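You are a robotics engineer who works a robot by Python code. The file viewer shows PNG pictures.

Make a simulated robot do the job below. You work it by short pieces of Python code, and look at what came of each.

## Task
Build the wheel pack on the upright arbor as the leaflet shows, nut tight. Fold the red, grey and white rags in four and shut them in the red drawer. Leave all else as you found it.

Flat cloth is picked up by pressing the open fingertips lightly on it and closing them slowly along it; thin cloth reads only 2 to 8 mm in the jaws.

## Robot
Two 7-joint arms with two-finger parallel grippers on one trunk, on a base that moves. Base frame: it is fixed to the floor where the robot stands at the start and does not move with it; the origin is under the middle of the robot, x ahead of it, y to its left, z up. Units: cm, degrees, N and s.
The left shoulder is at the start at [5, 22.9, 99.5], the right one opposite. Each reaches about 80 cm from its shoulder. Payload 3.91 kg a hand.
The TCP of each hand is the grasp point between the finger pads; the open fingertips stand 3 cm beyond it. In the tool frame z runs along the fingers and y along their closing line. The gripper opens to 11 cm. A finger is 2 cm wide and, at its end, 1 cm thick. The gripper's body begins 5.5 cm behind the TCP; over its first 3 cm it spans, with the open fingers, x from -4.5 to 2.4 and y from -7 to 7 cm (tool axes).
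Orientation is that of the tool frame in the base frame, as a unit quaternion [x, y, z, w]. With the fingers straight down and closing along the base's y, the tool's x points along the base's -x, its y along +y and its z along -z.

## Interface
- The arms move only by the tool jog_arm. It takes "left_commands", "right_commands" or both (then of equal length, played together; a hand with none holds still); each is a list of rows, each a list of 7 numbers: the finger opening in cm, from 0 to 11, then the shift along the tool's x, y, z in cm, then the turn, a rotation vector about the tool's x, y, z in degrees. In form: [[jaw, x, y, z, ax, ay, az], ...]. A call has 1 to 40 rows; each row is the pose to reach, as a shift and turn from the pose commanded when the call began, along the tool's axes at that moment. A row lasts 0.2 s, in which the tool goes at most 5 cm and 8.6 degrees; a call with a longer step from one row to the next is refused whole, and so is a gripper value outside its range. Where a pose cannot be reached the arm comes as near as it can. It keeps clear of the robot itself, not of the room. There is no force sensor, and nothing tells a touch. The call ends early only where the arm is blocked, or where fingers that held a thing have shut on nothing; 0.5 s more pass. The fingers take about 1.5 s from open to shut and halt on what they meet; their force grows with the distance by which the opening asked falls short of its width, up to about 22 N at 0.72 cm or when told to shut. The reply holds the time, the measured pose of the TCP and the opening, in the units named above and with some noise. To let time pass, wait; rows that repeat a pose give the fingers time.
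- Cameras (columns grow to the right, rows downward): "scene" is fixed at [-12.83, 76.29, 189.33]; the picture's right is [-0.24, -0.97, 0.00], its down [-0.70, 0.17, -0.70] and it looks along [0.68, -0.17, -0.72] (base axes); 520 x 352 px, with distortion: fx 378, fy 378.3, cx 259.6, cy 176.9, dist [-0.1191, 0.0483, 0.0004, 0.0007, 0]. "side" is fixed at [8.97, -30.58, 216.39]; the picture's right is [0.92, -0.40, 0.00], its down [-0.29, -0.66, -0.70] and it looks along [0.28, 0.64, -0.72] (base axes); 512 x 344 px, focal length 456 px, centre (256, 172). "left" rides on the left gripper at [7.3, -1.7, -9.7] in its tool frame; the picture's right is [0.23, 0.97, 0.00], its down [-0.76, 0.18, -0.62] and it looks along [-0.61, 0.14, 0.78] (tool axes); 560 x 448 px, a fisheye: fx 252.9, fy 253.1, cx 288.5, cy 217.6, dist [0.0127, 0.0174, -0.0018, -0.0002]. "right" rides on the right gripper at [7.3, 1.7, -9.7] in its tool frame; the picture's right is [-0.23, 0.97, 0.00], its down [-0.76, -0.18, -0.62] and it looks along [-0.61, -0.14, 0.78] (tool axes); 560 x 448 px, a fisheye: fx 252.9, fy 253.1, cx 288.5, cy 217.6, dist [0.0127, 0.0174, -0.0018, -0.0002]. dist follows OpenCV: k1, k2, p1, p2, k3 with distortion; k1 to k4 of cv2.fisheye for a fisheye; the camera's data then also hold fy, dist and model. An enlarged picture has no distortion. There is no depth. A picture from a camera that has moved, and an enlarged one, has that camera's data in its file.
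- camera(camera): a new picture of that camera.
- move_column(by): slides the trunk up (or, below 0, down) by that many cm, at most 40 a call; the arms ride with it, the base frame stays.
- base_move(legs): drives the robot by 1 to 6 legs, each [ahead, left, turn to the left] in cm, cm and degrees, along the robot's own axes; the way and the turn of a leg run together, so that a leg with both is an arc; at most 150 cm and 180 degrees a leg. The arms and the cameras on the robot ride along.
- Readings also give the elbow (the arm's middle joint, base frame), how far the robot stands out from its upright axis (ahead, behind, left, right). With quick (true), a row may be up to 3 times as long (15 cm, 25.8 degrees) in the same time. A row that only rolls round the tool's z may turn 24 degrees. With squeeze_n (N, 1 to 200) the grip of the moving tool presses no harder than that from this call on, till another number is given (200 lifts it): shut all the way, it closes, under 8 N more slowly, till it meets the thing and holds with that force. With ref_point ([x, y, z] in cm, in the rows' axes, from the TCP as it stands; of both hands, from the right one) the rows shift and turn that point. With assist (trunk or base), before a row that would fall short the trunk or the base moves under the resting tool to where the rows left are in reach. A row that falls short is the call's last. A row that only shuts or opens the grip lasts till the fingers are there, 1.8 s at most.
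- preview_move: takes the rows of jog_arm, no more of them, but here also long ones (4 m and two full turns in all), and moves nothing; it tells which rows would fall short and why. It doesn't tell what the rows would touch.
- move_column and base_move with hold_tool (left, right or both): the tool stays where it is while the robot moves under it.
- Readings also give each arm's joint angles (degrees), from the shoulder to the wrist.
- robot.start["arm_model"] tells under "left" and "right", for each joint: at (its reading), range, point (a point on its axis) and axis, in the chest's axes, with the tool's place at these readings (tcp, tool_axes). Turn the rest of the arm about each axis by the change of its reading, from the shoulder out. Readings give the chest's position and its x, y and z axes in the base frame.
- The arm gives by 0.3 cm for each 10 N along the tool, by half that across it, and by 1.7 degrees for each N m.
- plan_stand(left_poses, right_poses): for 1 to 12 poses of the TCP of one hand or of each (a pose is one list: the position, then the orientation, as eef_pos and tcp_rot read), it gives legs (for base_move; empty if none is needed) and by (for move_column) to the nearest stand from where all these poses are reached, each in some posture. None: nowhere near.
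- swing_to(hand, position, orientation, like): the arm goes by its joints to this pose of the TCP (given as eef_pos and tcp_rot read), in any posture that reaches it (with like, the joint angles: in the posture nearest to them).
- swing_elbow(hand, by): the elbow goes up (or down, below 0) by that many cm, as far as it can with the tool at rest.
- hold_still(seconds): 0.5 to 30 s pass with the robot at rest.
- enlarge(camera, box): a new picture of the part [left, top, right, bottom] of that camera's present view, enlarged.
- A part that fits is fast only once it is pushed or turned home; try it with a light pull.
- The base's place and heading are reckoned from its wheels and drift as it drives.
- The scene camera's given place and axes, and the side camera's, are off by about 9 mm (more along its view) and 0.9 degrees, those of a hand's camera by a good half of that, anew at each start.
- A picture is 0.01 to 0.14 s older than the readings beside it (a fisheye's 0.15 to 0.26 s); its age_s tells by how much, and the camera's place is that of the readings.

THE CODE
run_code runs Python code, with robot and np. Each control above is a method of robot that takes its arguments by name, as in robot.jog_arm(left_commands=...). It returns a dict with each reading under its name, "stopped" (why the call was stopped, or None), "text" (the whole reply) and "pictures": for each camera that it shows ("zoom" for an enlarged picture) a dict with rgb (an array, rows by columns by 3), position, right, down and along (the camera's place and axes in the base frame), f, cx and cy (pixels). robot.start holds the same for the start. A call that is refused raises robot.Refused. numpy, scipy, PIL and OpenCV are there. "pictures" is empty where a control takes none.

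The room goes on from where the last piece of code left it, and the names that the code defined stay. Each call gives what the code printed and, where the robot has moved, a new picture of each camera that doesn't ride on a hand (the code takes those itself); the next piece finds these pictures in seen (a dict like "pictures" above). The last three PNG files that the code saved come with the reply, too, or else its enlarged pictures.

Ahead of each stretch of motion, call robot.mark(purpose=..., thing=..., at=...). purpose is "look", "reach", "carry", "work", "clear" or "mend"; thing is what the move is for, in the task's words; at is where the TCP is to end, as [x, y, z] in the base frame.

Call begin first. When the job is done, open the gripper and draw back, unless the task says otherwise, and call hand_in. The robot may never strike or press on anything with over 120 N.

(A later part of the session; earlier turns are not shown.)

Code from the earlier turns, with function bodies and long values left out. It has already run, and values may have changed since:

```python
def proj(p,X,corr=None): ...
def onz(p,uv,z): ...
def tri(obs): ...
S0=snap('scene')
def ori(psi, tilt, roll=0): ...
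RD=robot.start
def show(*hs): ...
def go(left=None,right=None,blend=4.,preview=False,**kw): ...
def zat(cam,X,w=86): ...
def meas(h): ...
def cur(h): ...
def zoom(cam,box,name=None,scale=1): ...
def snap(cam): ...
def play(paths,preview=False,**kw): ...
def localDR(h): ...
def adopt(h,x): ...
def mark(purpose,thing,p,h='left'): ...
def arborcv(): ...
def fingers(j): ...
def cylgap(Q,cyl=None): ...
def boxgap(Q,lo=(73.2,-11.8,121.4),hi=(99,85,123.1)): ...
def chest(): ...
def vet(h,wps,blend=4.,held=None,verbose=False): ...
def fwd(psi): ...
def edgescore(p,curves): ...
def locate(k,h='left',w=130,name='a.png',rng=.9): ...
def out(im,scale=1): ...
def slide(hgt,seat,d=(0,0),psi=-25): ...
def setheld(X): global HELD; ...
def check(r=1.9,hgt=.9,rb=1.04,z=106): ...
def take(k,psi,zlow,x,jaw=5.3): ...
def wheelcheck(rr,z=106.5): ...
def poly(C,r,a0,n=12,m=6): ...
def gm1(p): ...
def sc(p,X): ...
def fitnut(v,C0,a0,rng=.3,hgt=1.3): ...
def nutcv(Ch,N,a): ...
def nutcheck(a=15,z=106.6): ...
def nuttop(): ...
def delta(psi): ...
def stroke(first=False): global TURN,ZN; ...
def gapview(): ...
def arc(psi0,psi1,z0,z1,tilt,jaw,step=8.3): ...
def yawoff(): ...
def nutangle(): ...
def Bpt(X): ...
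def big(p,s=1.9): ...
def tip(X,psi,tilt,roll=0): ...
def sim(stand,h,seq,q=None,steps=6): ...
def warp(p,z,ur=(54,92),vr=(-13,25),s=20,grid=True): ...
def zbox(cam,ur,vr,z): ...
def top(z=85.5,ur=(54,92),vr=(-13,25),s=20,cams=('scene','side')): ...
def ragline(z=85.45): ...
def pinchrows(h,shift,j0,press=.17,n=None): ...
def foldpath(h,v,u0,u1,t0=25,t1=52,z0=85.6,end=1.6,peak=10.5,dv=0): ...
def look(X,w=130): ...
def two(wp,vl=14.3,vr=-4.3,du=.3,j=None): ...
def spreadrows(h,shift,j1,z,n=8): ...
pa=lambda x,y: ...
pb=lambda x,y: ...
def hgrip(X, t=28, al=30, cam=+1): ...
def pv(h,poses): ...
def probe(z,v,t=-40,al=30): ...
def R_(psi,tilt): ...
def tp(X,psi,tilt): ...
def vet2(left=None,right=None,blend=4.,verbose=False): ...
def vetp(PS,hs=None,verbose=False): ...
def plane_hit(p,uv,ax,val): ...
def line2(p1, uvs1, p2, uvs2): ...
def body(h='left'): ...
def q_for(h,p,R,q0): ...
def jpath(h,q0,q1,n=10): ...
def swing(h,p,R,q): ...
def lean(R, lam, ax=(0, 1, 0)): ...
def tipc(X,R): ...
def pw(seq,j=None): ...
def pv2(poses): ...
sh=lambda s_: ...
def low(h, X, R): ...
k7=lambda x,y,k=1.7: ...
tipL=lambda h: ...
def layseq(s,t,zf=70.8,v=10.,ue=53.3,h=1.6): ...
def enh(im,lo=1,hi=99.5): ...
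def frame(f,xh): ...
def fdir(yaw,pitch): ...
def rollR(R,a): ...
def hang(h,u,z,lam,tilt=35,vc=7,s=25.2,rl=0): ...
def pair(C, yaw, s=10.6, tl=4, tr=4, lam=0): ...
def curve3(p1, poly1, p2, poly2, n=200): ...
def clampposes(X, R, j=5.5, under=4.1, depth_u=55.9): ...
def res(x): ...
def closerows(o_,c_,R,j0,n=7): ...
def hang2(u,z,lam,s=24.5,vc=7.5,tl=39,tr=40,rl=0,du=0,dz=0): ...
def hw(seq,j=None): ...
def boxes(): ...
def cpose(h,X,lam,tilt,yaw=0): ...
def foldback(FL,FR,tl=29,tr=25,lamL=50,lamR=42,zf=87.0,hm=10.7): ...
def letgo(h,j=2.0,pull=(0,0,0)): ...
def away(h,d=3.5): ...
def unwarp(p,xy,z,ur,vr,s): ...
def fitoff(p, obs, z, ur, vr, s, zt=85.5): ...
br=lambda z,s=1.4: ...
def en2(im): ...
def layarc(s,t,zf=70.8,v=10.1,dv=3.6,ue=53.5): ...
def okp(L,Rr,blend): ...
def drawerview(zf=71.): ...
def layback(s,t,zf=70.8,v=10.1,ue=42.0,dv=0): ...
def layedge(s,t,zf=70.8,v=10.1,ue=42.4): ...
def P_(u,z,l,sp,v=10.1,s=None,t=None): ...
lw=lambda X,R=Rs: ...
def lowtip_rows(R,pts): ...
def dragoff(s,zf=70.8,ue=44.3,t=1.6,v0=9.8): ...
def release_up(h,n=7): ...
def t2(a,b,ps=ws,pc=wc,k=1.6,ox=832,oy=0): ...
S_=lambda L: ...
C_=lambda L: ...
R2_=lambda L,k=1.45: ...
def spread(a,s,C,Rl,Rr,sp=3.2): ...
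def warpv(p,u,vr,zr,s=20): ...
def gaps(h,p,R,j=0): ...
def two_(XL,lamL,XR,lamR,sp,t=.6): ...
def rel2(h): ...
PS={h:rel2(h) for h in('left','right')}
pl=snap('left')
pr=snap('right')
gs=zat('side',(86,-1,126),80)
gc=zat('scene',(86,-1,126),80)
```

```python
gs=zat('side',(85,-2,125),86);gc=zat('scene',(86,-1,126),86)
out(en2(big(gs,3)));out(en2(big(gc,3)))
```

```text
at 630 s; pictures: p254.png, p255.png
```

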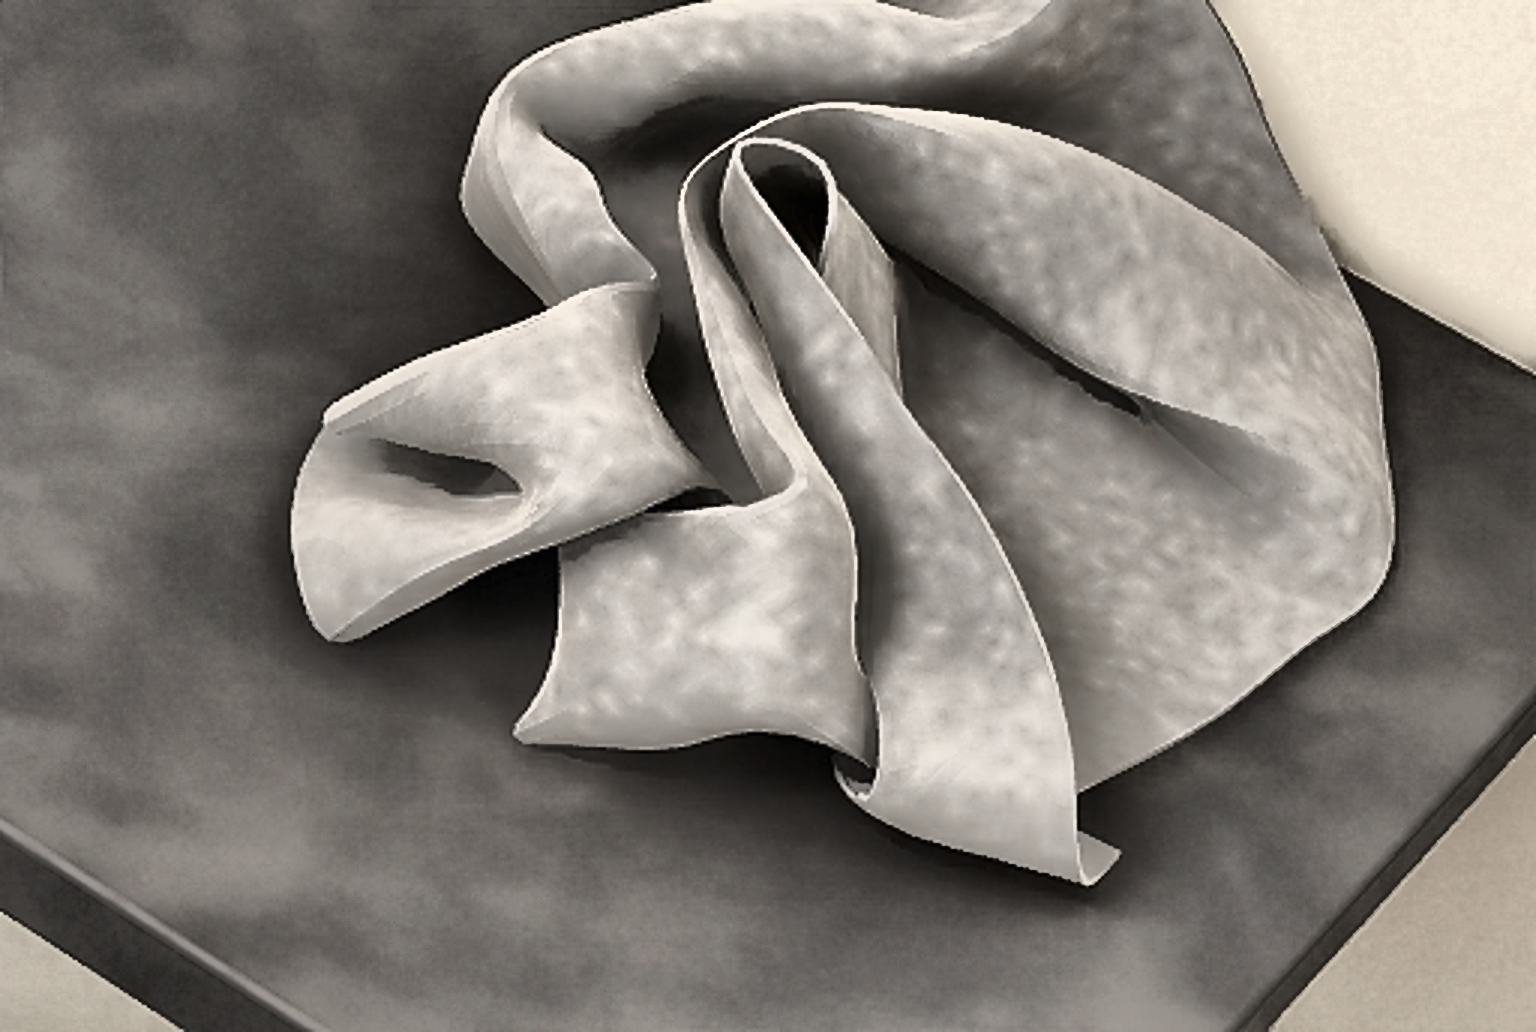

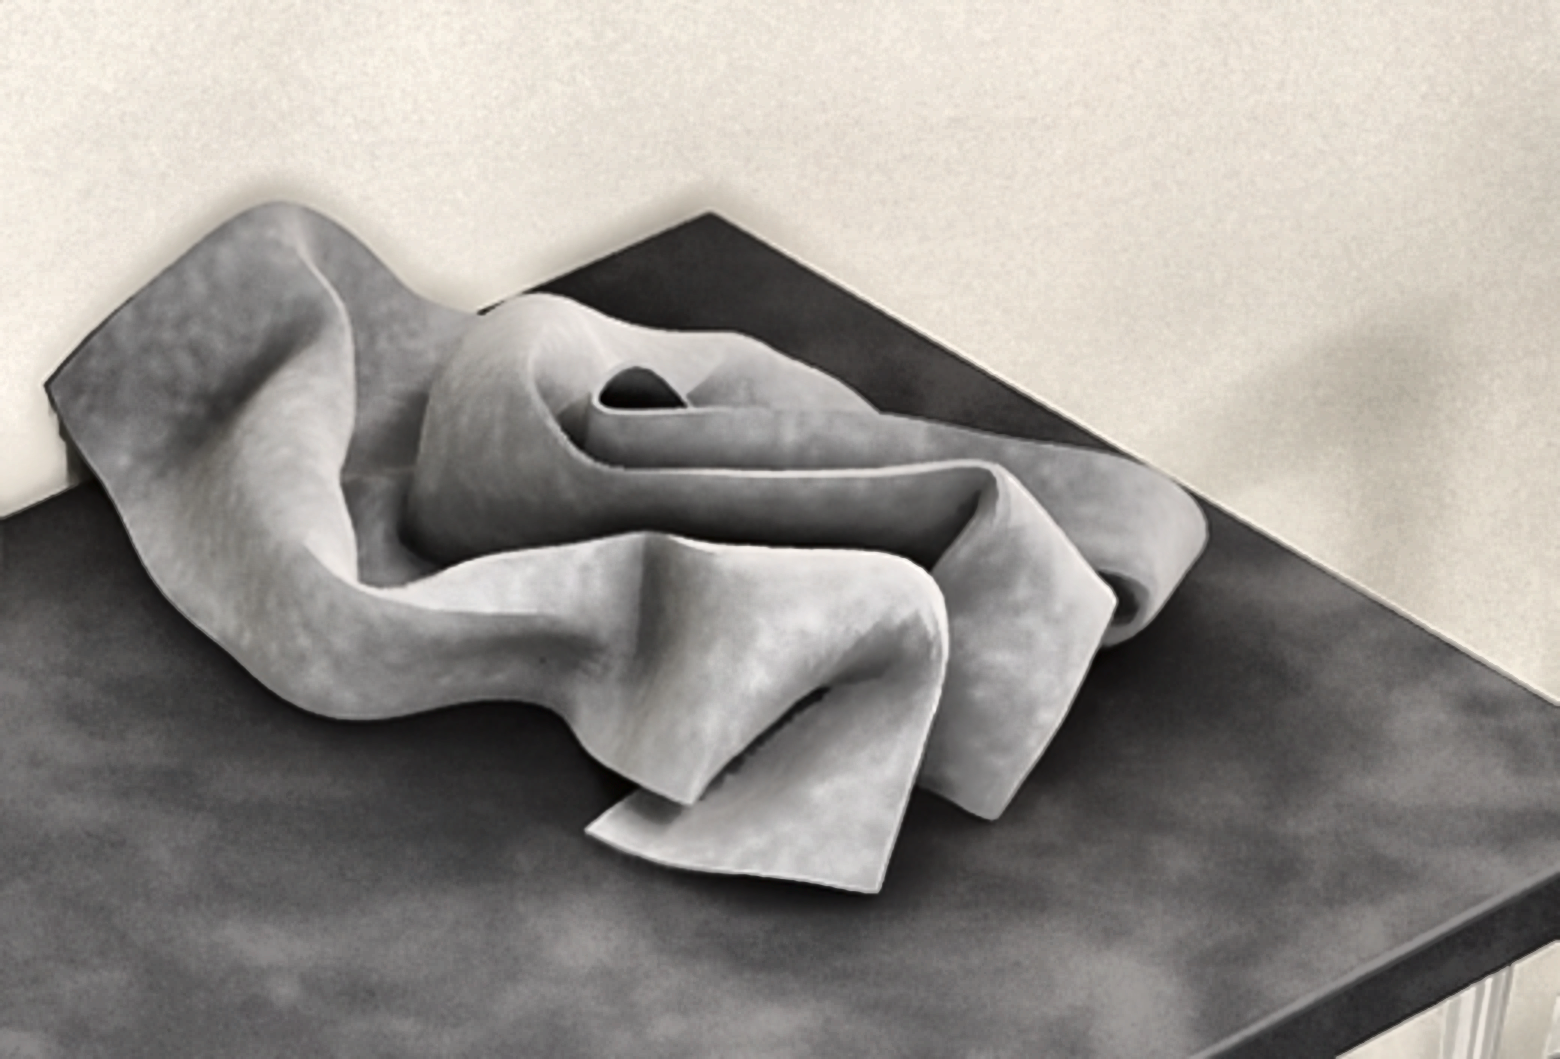

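```python
k=lambda L:[(x/3,y/3) for x,y in L]
for n,a,b in(('F1',(335,640),(880,890)),('F2',(515,735),(990,820)),('flap',(325,420),(690,800)),('ridge',(700,490),(935,590)),('pk',(650,280),(650,535)),('loop',(740,145),(595,400)),('pk2',(805,480),(990,465)),('curl',(850,790),(1115,640))):
    print(n,*tri([(gs,k([a])[0]),(gc,k([b])[0])]))
print('CL',[onz(gc,k([(585,830)])[0],z) for z in(123.2,123.6,124)])
print('CR',[onz(gs,k([(1120,852)])[0],z) for z in(123.2,123.6,124)])
print(curve3(gs,k([(1090,882),(1078,860),(1076,800),(1066,720),(1040,630),(1000,545),(945,460),(860,340),(790,230)]),gc,k([(600,405),(690,408),(880,412),(1000,435),(1140,465),(1190,495),(1208,525),(1200,555)])))
print(curve3(gs,k([(335,640),(310,605),(295,550),(296,490),(310,450)]),gc,k([(880,890),(780,875),(680,868),(620,850),(585,830)])))
```

```text
F1 [ 79.82   1.96 123.26] [0.02 0.02]
F2 [ 80.15  -1.07 123.21] [0.04 0.04]
flap [ 82.41   4.16 124.6 ] [0.03 0.03]
ridge [ 82.84  -1.57 126.6 ] [0.27 0.27]
pk [ 86.56   1.44 126.65] [0.06 0.06]
loop [ 88.28   1.37 128.43] [0.08 0.08]
pk2 [ 83.06  -3.01 128.09] [0.02 0.02]
curl [ 81.76  -5.61 124.23] [0.01 0.01]
CL [array([ 84.28,   4.66, 123.2 ]), array([ 83.89,   5.09, 123.6 ]), array([ 83.49,   5.52, 124.  ])]
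CR [array([ 84.45,  -8.88, 123.2 ]), array([ 84.08,  -8.98, 123.6 ]), array([ 83.7 ,  -9.08, 124.  ])]
[[ 82.9   -9.06 124.03   0.09]
 [ 82.74  -8.81 124.39   0.02]
 [ 82.8   -8.44 125.43   0.01]
 [ 83.44  -7.71 126.09   0.  ]
 [ 84.43  -6.6  126.43   0.01]
 [ 85.12  -5.41 126.85   0.01]
 [ 85.54  -4.07 127.39   0.  ]
 [ 86.23  -2.04 128.01   0.01]
 [ 87.24  -0.14 128.29   0.  ]]
[[ 79.82   1.96 123.26   0.04]
 [ 79.86   2.52 123.57   0.  ]
 [ 80.54   3.28 123.7    0.01]
 [ 81.84   4.07 123.47   0.  ]
 [ 82.87   4.47 123.3    0.  ]]
at 630 s; pictures: none, as the robot has not moved
```

```python
print({k_:v for k_,v in RD.items() if 'stands' in k_ or 'out' in k_ or 'chest' in k_})
RG=ori(60,60)
E0=np.array([83.0,-8.2,125.7])+[0,0,.8]
TG=E0+1.8*RG[:,2]
hov=tipc(TG-6.5*RG[:,2]+[0,0,1.0],RG)[0]
RLw=ori(-90,62)
Lw=[(*tipc((48.5,18,95),lean(ori(-90,20),20)),3.8,4),(*tipc((50,21,104),RLw),3.4,4)]
Rr=[(*tipc((49,-3,101),lean(ori(85,20),20)),3.8,5),(*tipc((60,-13,124),ori(65,52)),3.8,5),(*tipc((71,-16,132),RG),3.8,5),(hov,RG,3.6,3)]
print(TG,hov)
vet2(Lw,Rr,blend=7);okp(Lw,Rr,7)
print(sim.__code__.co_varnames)
print(onz(seen['scene'] if 'DR' in seen['scene'] else S0,(372,122),87.3))
```

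```text
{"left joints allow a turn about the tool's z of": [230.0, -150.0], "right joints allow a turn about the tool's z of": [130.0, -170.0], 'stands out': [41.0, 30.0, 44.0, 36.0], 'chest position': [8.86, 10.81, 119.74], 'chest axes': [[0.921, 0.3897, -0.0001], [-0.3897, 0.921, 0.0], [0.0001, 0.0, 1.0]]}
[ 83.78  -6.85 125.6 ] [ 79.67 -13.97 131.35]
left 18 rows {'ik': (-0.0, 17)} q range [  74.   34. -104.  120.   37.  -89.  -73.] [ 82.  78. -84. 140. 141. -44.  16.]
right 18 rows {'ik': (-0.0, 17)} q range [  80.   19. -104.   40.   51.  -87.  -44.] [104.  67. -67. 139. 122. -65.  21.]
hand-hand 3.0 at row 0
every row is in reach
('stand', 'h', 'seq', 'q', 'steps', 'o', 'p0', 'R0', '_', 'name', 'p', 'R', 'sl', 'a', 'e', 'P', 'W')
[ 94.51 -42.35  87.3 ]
at 630 s; pictures: scene, side
```

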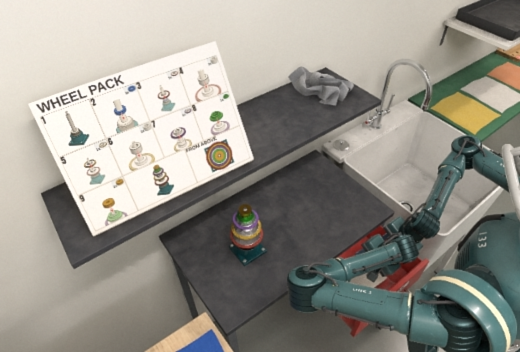

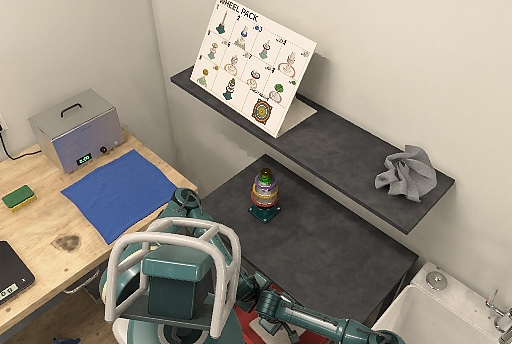

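```python
print(plane_hit(S0,(405,60),1,-42),plane_hit(S0,(428,108),1,-42))
Rf=Rr+[(*tipc(TG,RG),3.6,2)]
vet2(Lw,Rf,blend=7);ok=okp(Lw,Rf,7)
if ok:
    mark('reach','grey rag',tipc(TG,RG)[0],'right')
    go(Lw,Rr,blend=7)
    pr=snap('right');out(big(pr,2.2))
    gs=zat('side',(82,-8,127),86);gc=zat('scene',(82,-8,127),86);out([big(gs,1.6),big(gc,1.6)])
```

```text
[ 86.73 -42.   121.31] [ 71.94 -42.   108.12]
left 21 rows {'ik': (-0.0, 20)} q range [  74.   34. -104.  120.   37.  -89.  -73.] [ 82.  78. -84. 140. 141. -44.  16.]
right 21 rows {'ik': (-0.0, 20), 'shelf.f': (1.6, 20)} q range [  80.   19. -104.   37.   51.  -87.  -47.] [104.  67. -67. 138. 121. -65.  20.]
hand-hand 3.0 at row 0
every row is in reach
left t=634.5 at [ 50.14  23.64 105.43] off [ 0.14 -0.01  0.02] rot off [-0.18  0.03 -0.13] jaw 3.55 q [ 72.  78. -82. 119. 140. -49. -73.] elbow [ 26.  59. 117.]
right t=634.5 at [ 79.84 -14.01 131.31] off [ 0.17 -0.04 -0.04] rot off [-0.06  0.22 -0.01] jaw 3.55 q [104.  28. -67.  39. 118. -76. -45.] elbow [ 45. -30. 127.]
at 634 s; pictures: scene, side, p256.png, p257.png
```

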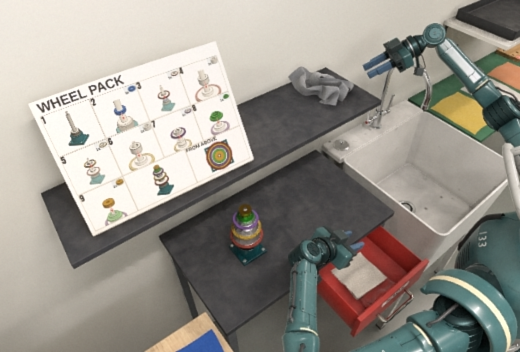

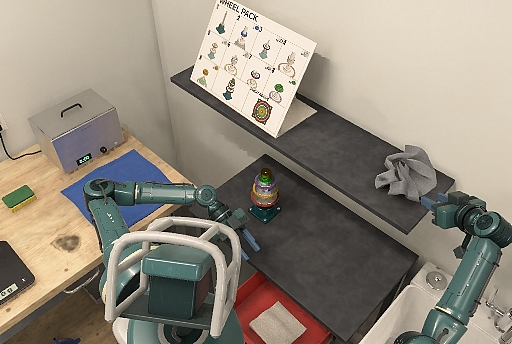

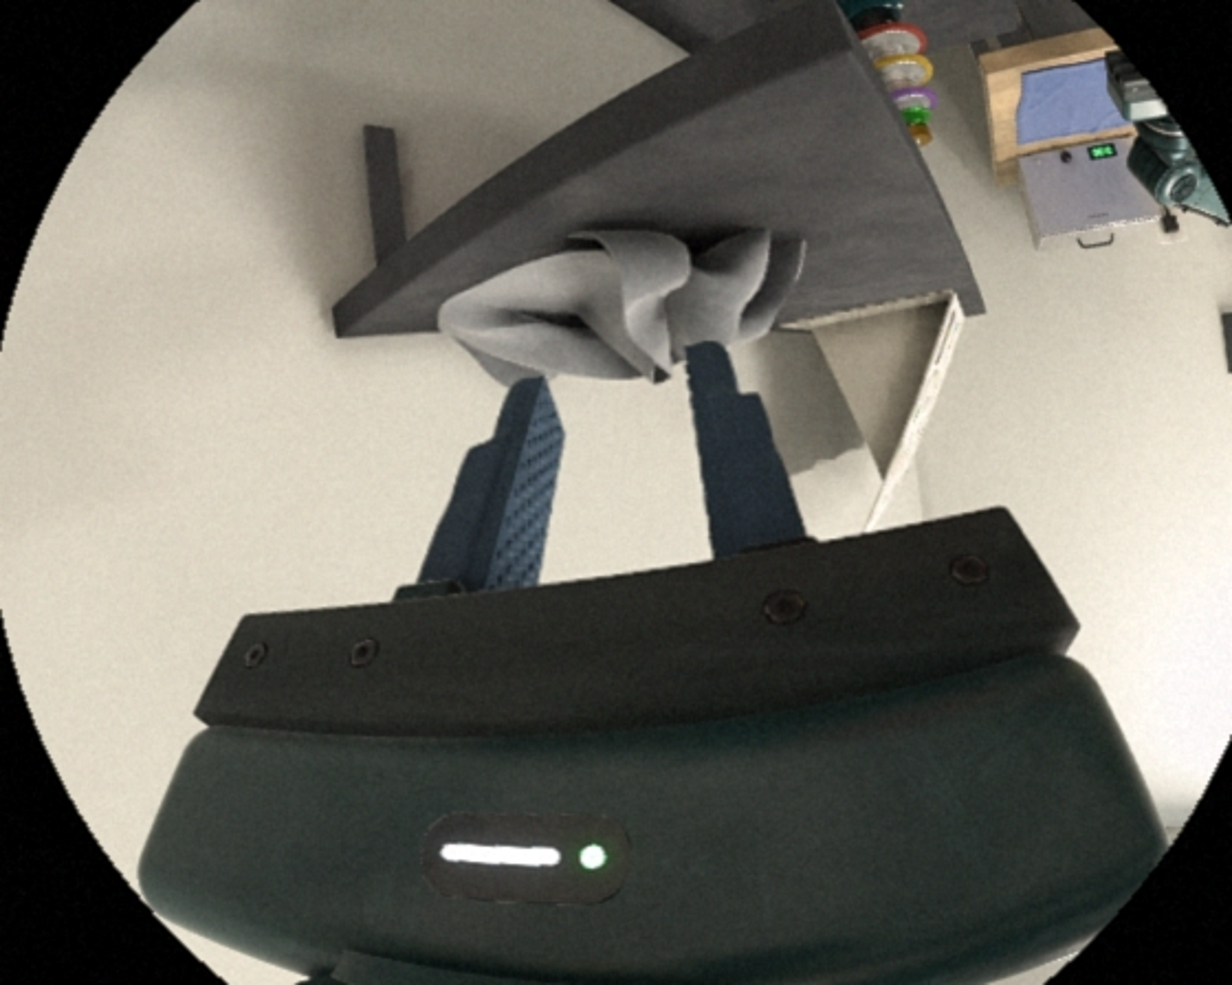

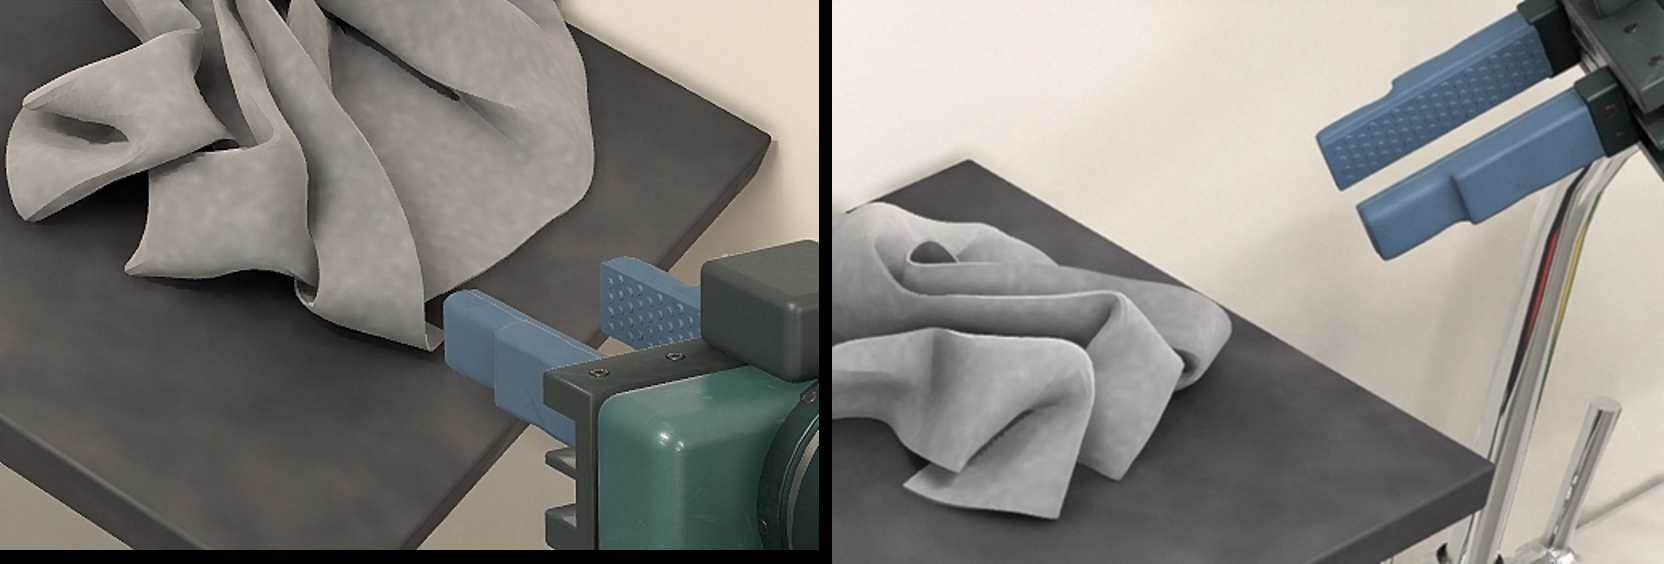

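```python
zr=zoom('right',[235,80,385,200]);out(np.ascontiguousarray(en2(big(zr,2.4))[::-1,::-1]))
p,R=meas('right');j=RD['right_opening']
# far finger inner face corners
for sx in(-1,1):
    for sy in(-1,1):
        X=p+R@[sx*1,sy*j/2,3];print(sx,sy,X,proj(gs,X)[0]*1.6,proj(gc,X)[0]*1.6+[832,0])
print(tri([(gs,S_([(601,263)])[0]),(gc,C_([(1319,141)])[0])]),tri([(gs,S_([(603,333)])[0]),(gc,C_([(1341,190)])[0])]))
print(zr['rgb'].shape)
```

```text
-1 -1 [ 82.92 -12.22 130.66] [606.22 249.29] [1328.92  135.66]
-1 1 [ 79.85 -10.44 130.67] [486.64 276.72] [1363.58  190.79]
1 -1 [ 82.41 -13.09 128.93] [607.53 319.93] [1348.08  180.76]
1 1 [ 79.34 -11.31 128.94] [488.56 347.65] [1382.76  236.23]
(array([ 83.12, -12.21, 130.19]), array([0.19, 0.19])) (array([ 82.55, -13.1 , 128.42]), array([0.1, 0.1]))
(560, 560, 3)
at 634 s; pictures: p258.png
```

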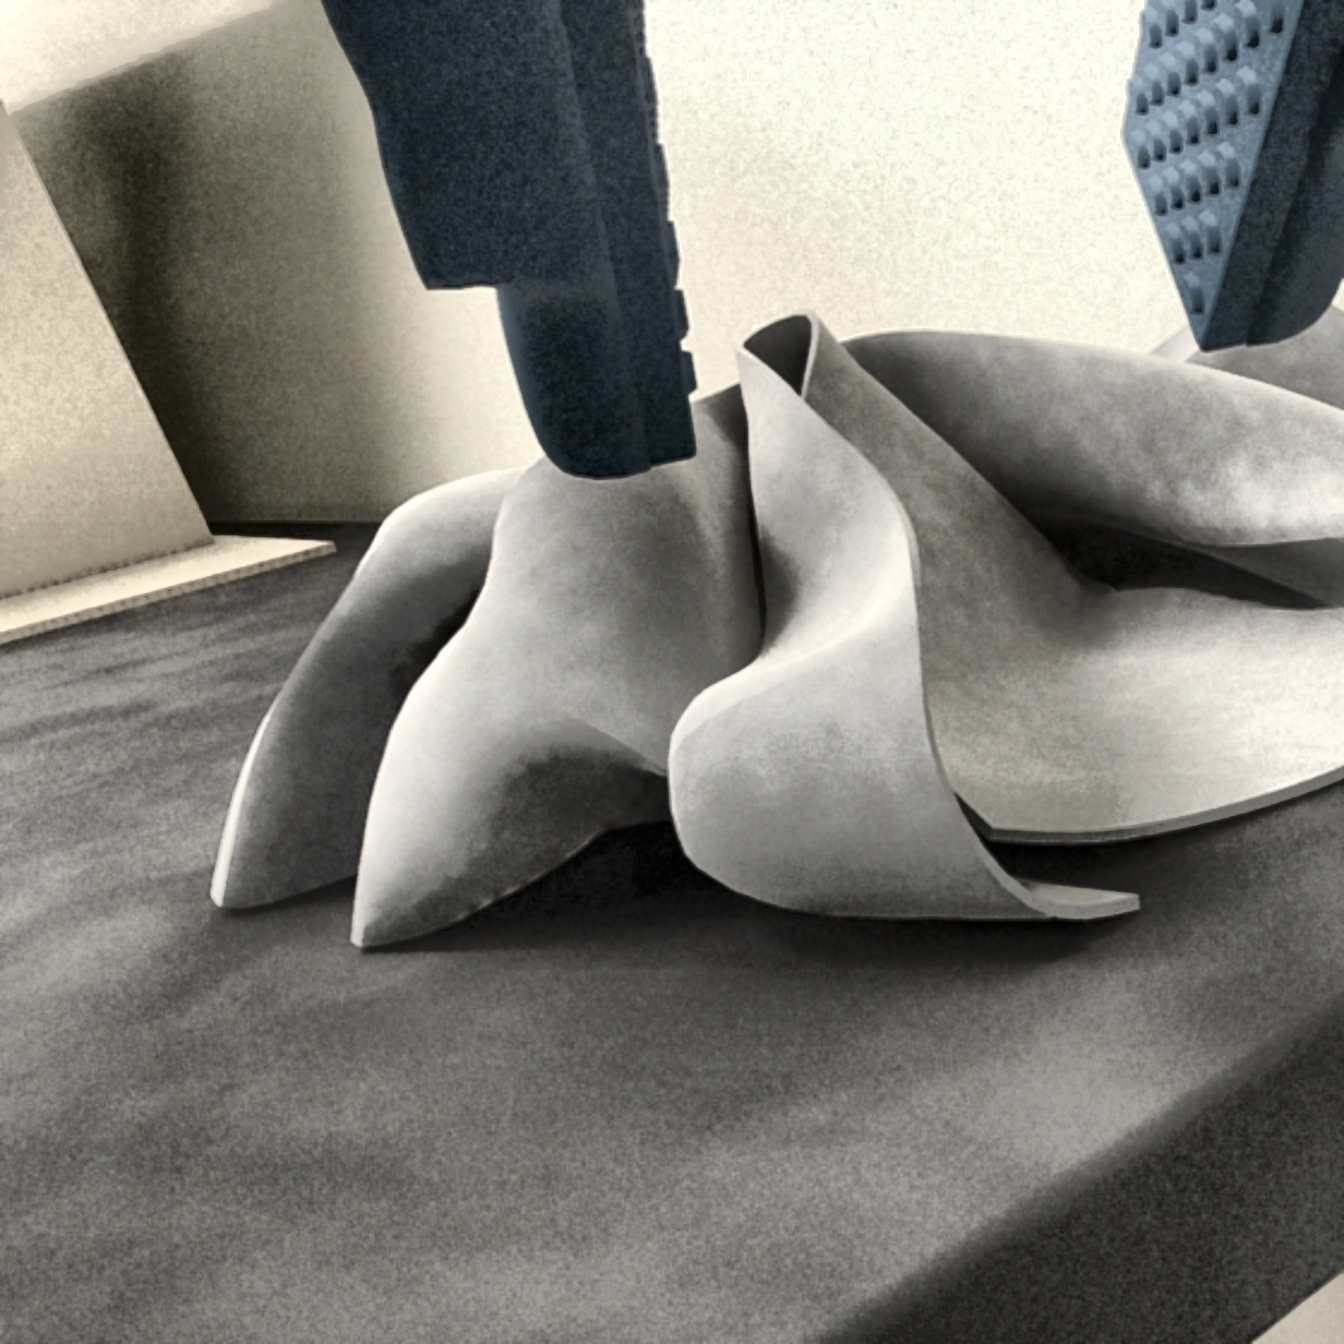

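```python
Z=lambda L:[((1344-x)/2.4,(1344-y)/2.4) for x,y in L]
gs0=zat('side',(85,-2,125),86)
print('corner',tri([(zr,Z([(1138,900)])[0]),(gs0,k([(1120,852)])[0])]))
print('F2',tri([(zr,Z([(358,942)])[0]),(gs0,k([(515,735)])[0])]))
RG=ori(62,66)
TG=np.array([82.9,-6.8,124.7])+[-.15,0,.5]
Rr=[(*tipc(TG-3.6*RG[:,2]+[0,0,.1],RG),3.4,2.2),(*tipc(TG,RG),3.4,1.1)]
vet2(None,Rr,blend=1.5);ok=okp(None,Rr,1.5)
if ok:
    go(None,Rr,blend=1.5)
    zr2=zoom('right',[200,90,390,250]);out(np.ascontiguousarray(en2(big(zr2,2))[::-1,::-1]))
    gs=zat('side',(82,-8,126),86);gc=zat('scene',(82,-8,126),86);out([big(gs,1.6),big(gc,1.6)])
```

```text
corner (array([ 83.94,  -9.13, 124.03]), array([0.2, 0.2]))
F2 (array([ 79.82,  -1.27, 123.88]), array([0.24, 0.24]))
right 6 rows {'ik': (-0.0, 5), 'shelf': (3.4, 5), 'shelf.f': (1.2, 5)} q range [ 95.  28. -66.  44. 118. -73. -47.] [101.  32. -64.  49. 120. -65. -44.]
hand-hand 42.2 at row 5
every row is in reach
right t=636.3 at [ 81.64  -9.24 126.36] off [ 0.17 -0.02 -0.06] rot off [0.06 0.06 0.22] jaw 3.34 q [ 96.  27. -65.  44. 121. -65. -48.] elbow [ 46. -29. 123.]
at 636 s; pictures: scene, side, p259.png, p260.png
```

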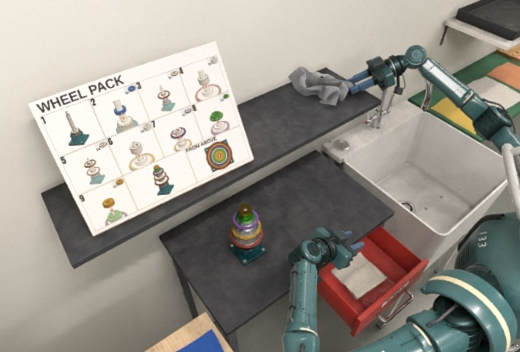

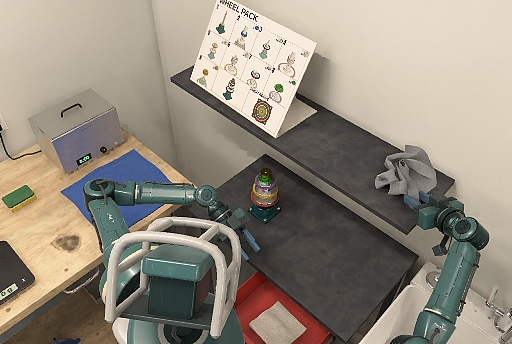

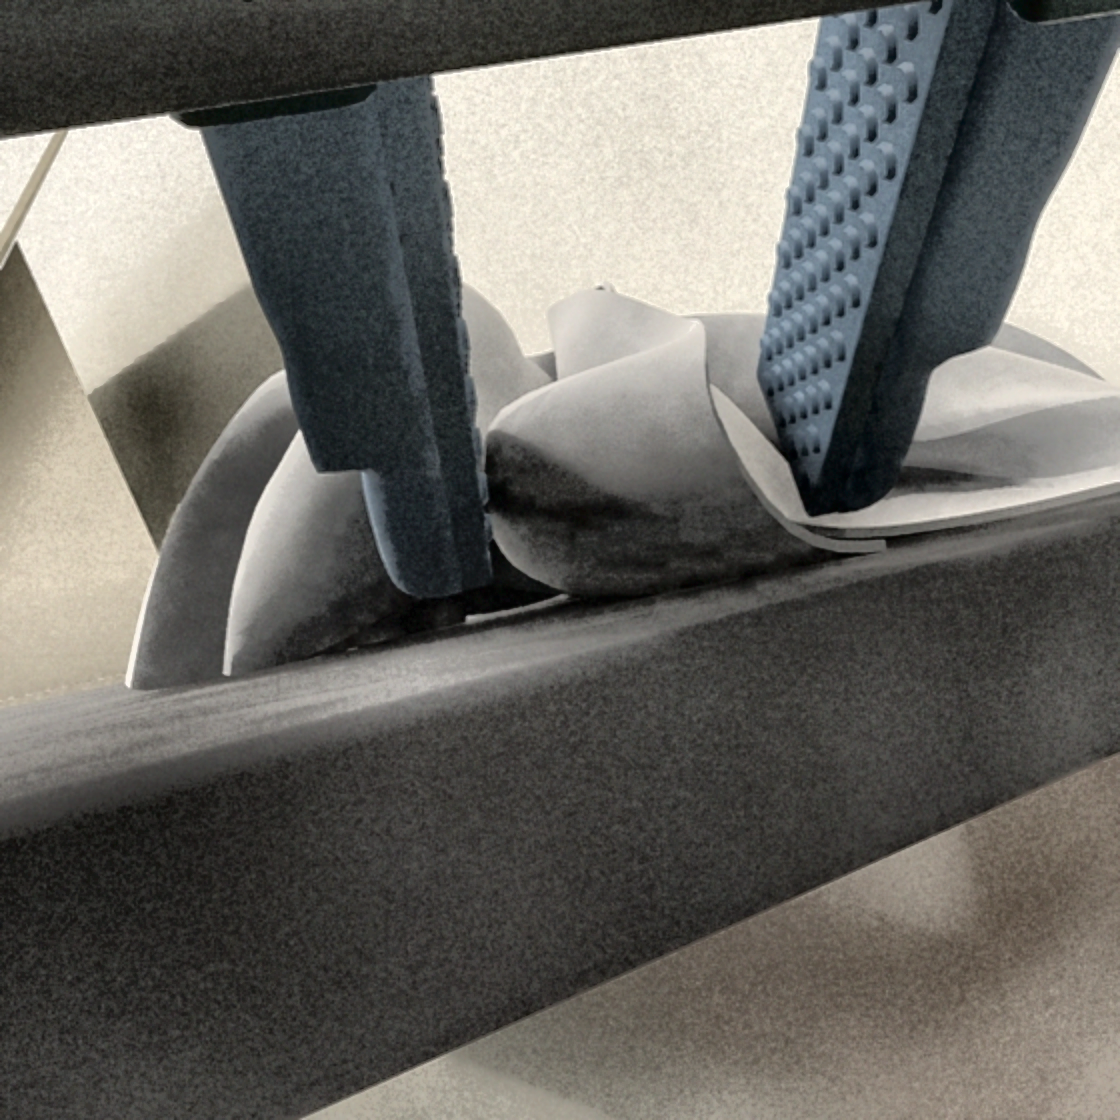

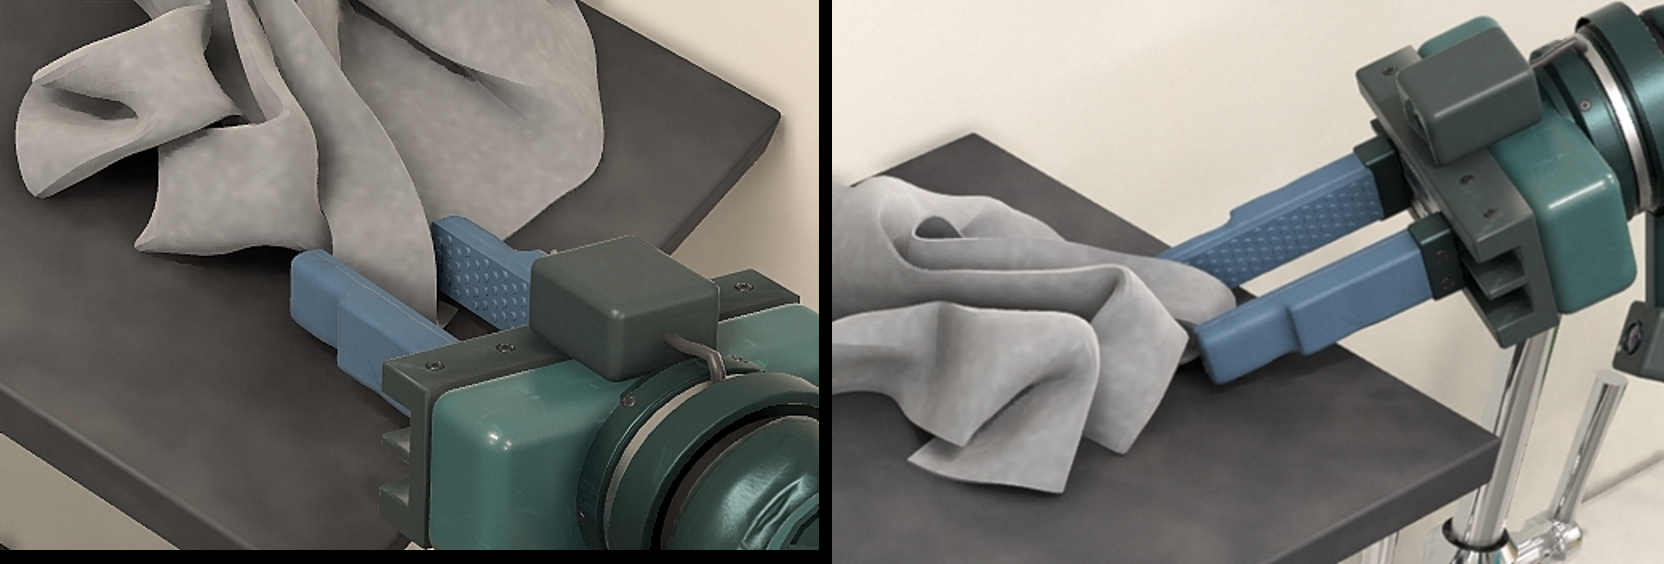

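```python
p,R=cur('right');d=np.array([.47,.88,0])*.35+[0,0,.2]
rows=[(p+d*min(1,a*2),R,3.4*(1-a)) for a in(.14,.28,.42,.56)]+[(p+d,R,0)]
play({'right':rows});show('right')
zr2=zoom('right',[200,90,390,250]);out(np.ascontiguousarray(en2(big(zr2,2))[::-1,::-1]))
gs=zat('side',(82,-8,126),86);gc=zat('scene',(82,-8,126),86);out([big(gs,1.6),big(gc,1.6)])
```

```text
right t=642.8 at [ 81.81  -8.85 126.61] off [ 0.18  0.06 -0.01] rot off [-0.01  0.07  0.4 ] jaw 0.29 q [ 96.  26. -65.  43. 121. -65. -48.] elbow [ 46. -28. 124.]
at 643 s; pictures: scene, side, p261.png, p262.png
```

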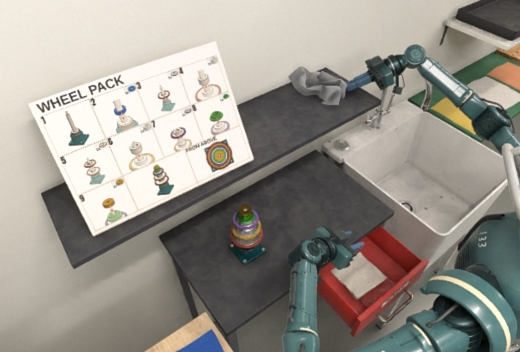

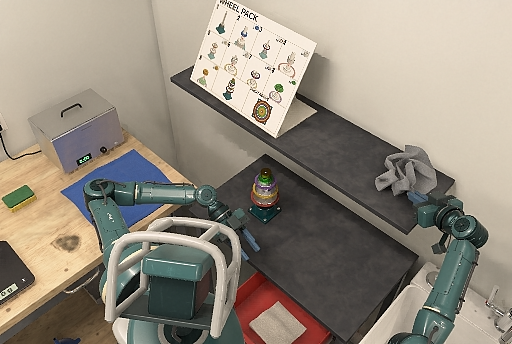

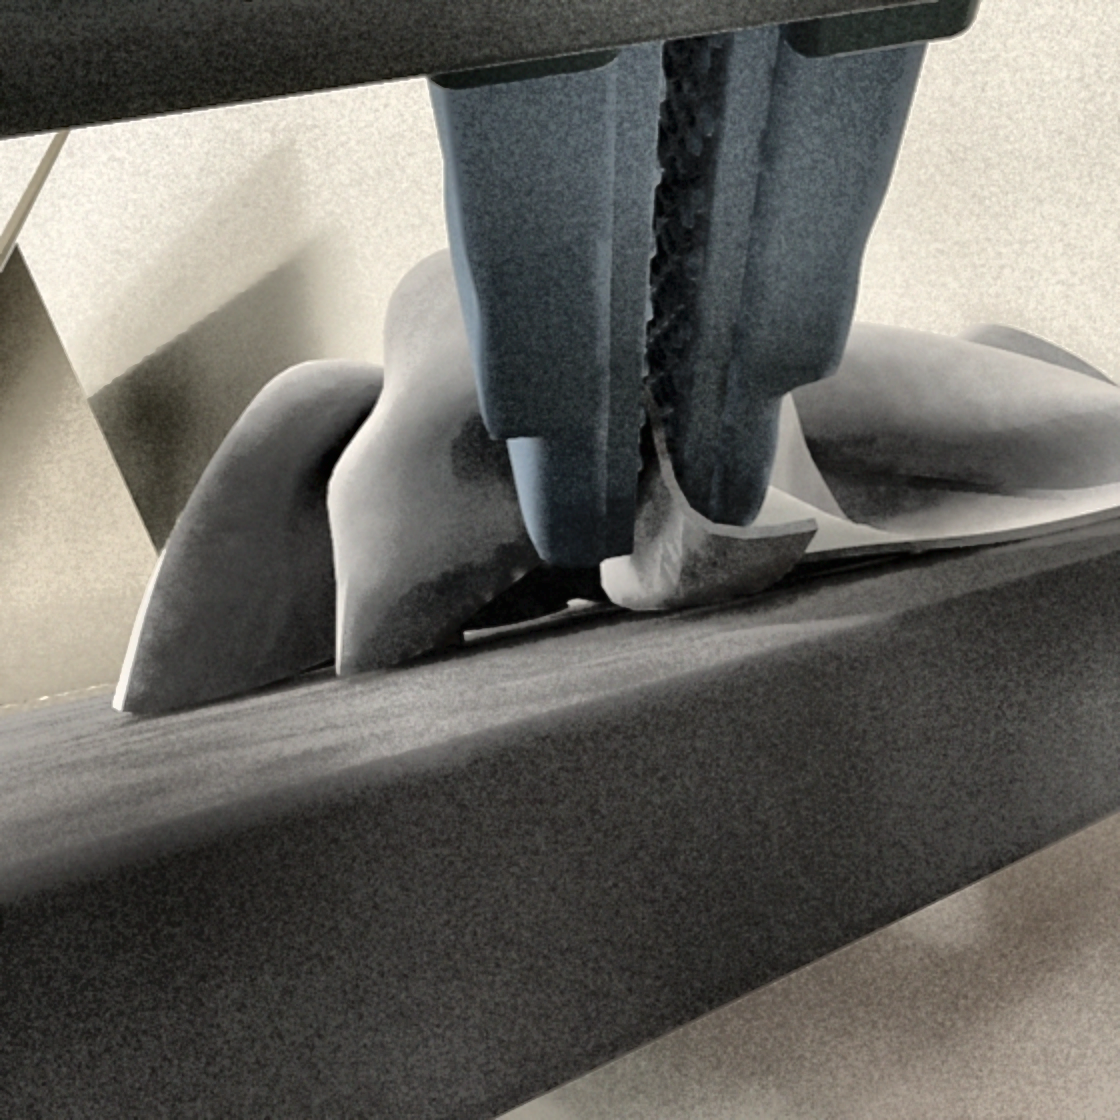

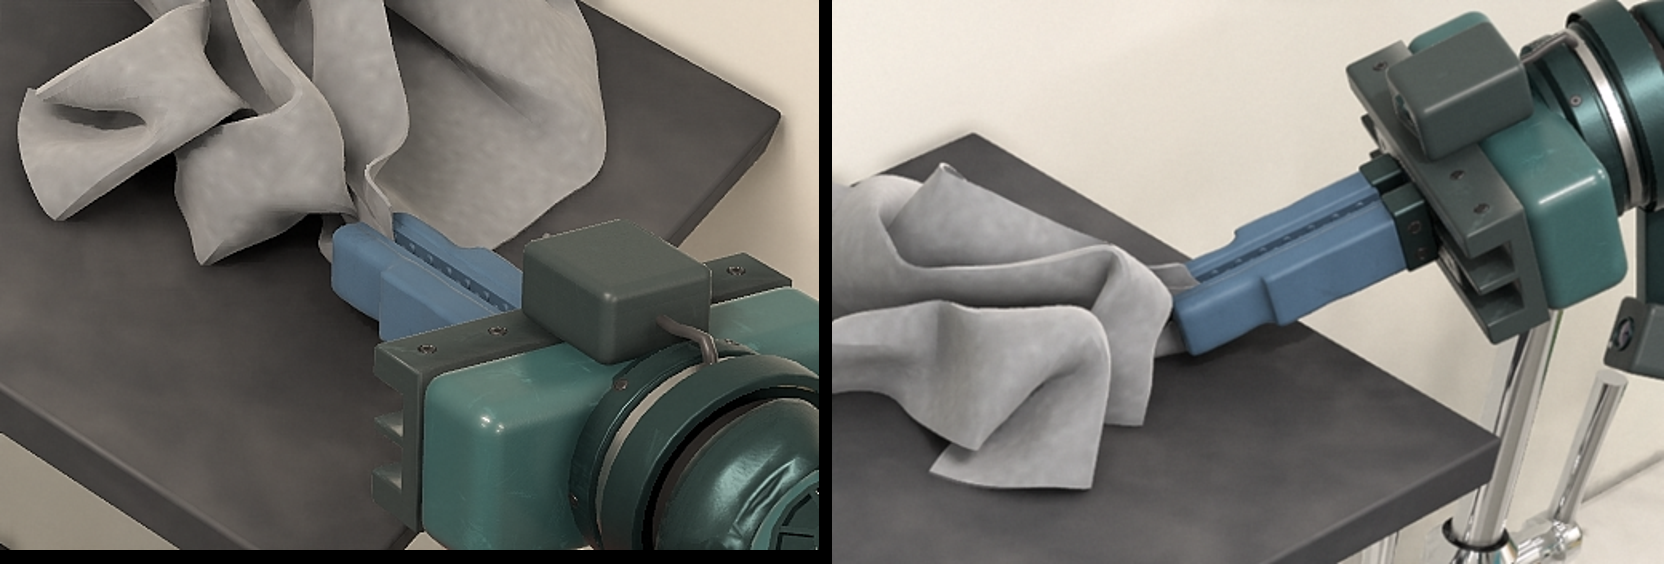

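```python
Rr=[(*tipc((81,-7,130),ori(62,64)),0,2.5),(*tipc((68,-4,140),ori(70,52)),0,3.5),(*tipc((47,-2,138),ori(85,32)),0,3.5),(*tipc((58,-1,131),ori(90,8)),0,2.6)]
vet2(None,Rr,blend=5);ok=okp(None,Rr,5)
if ok:
    mark('carry','grey rag',Rr[-1][0],'right')
    go(None,Rr,blend=5)
    robot.hold_still(seconds=1.0)
    gs=zat('side',(58,0,113),150);gc=zat('scene',(58,0,113),150);out([big(gs,1.6),big(gc,1.6)])
    pl=snap('left');pr=snap('right');out([big(pl,1.45),big(pr,1.45)])
```

```text
right 20 rows {'ik': (-0.0, 19), 'shelf.f': (2.4, 0)} q range [  97.   17.  -79.   45.  118. -114.  -46.] [125.  35. -66.  85. 131. -65. -11.]
hand-hand 33.4 at row 19
every row is in reach
right t=647.3 at [ 58.16  -1.51 134.03] off [ 0.16 -0.09  0.06] rot off [ 0.01 -0.06  0.07] jaw 0.29 q [ 129.   17.  -89.   64.  125. -110.  -34.] elbow [ 41. -23. 139.]
at 650 s; pictures: scene, side, p263.png, p264.png
```

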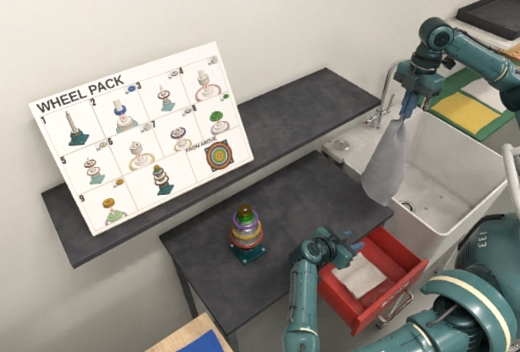

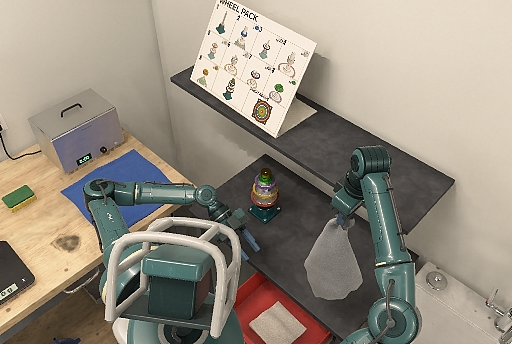

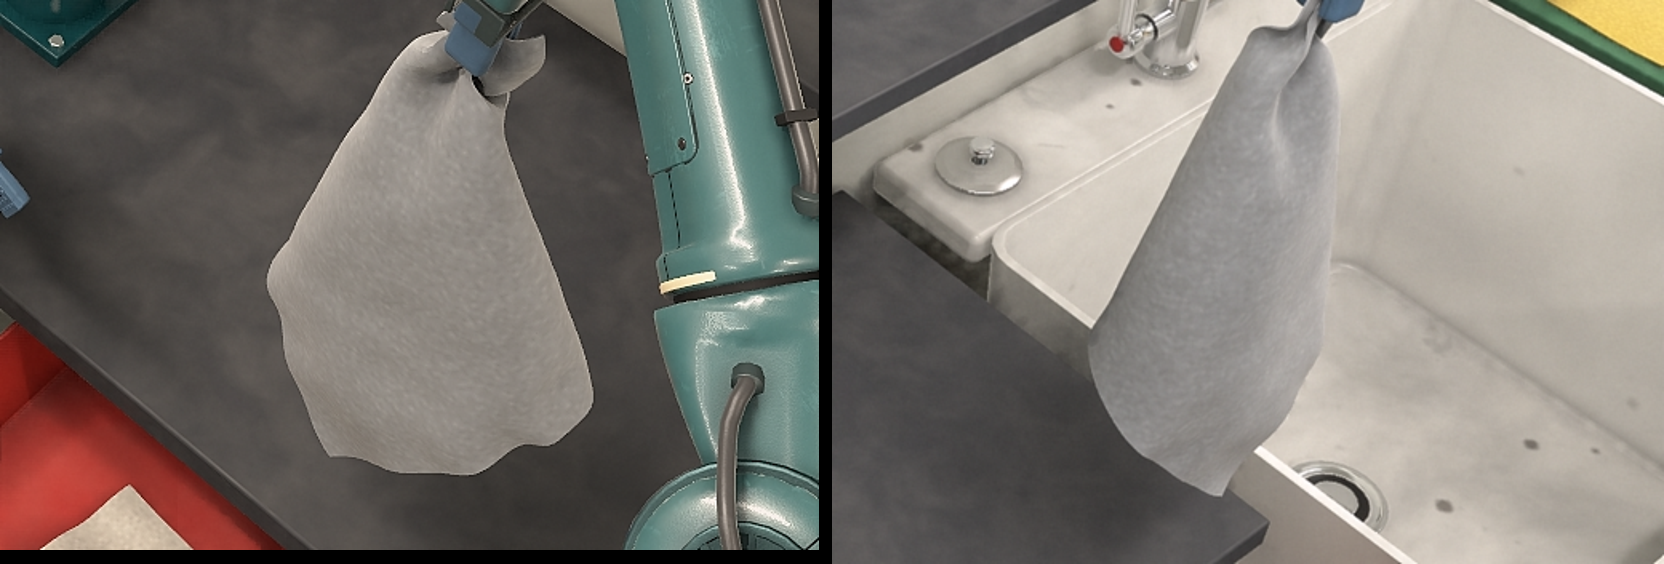

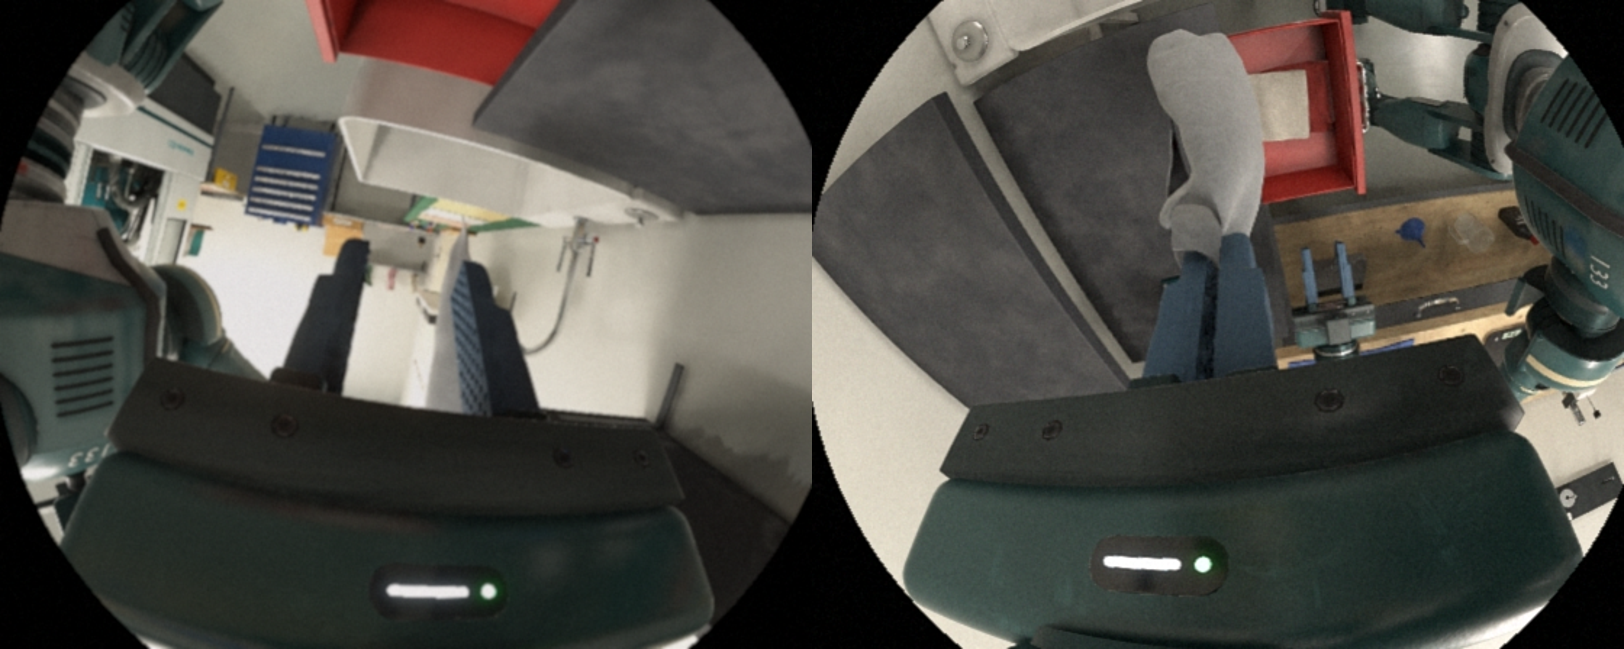

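```python
zr=zoom('right',[190,5,370,200]);out(en2(big(zr,2.2)))
zl=zoom('left',[230,130,400,300]);out(np.ascontiguousarray(en2(big(zl,1.8))[::-1,::-1]))
gs=zat('side',(58,0,128),86);gc=zat('scene',(58,0,128),86);gs2=zat('side',(58,0,106),100);gc2=zat('scene',(58,0,106),100);out([en2(big(x,1.6)) for x in(gs,gc,gs2,gc2)])
```

```text
at 653 s; pictures: p265.png, p266.png, p267.png
```

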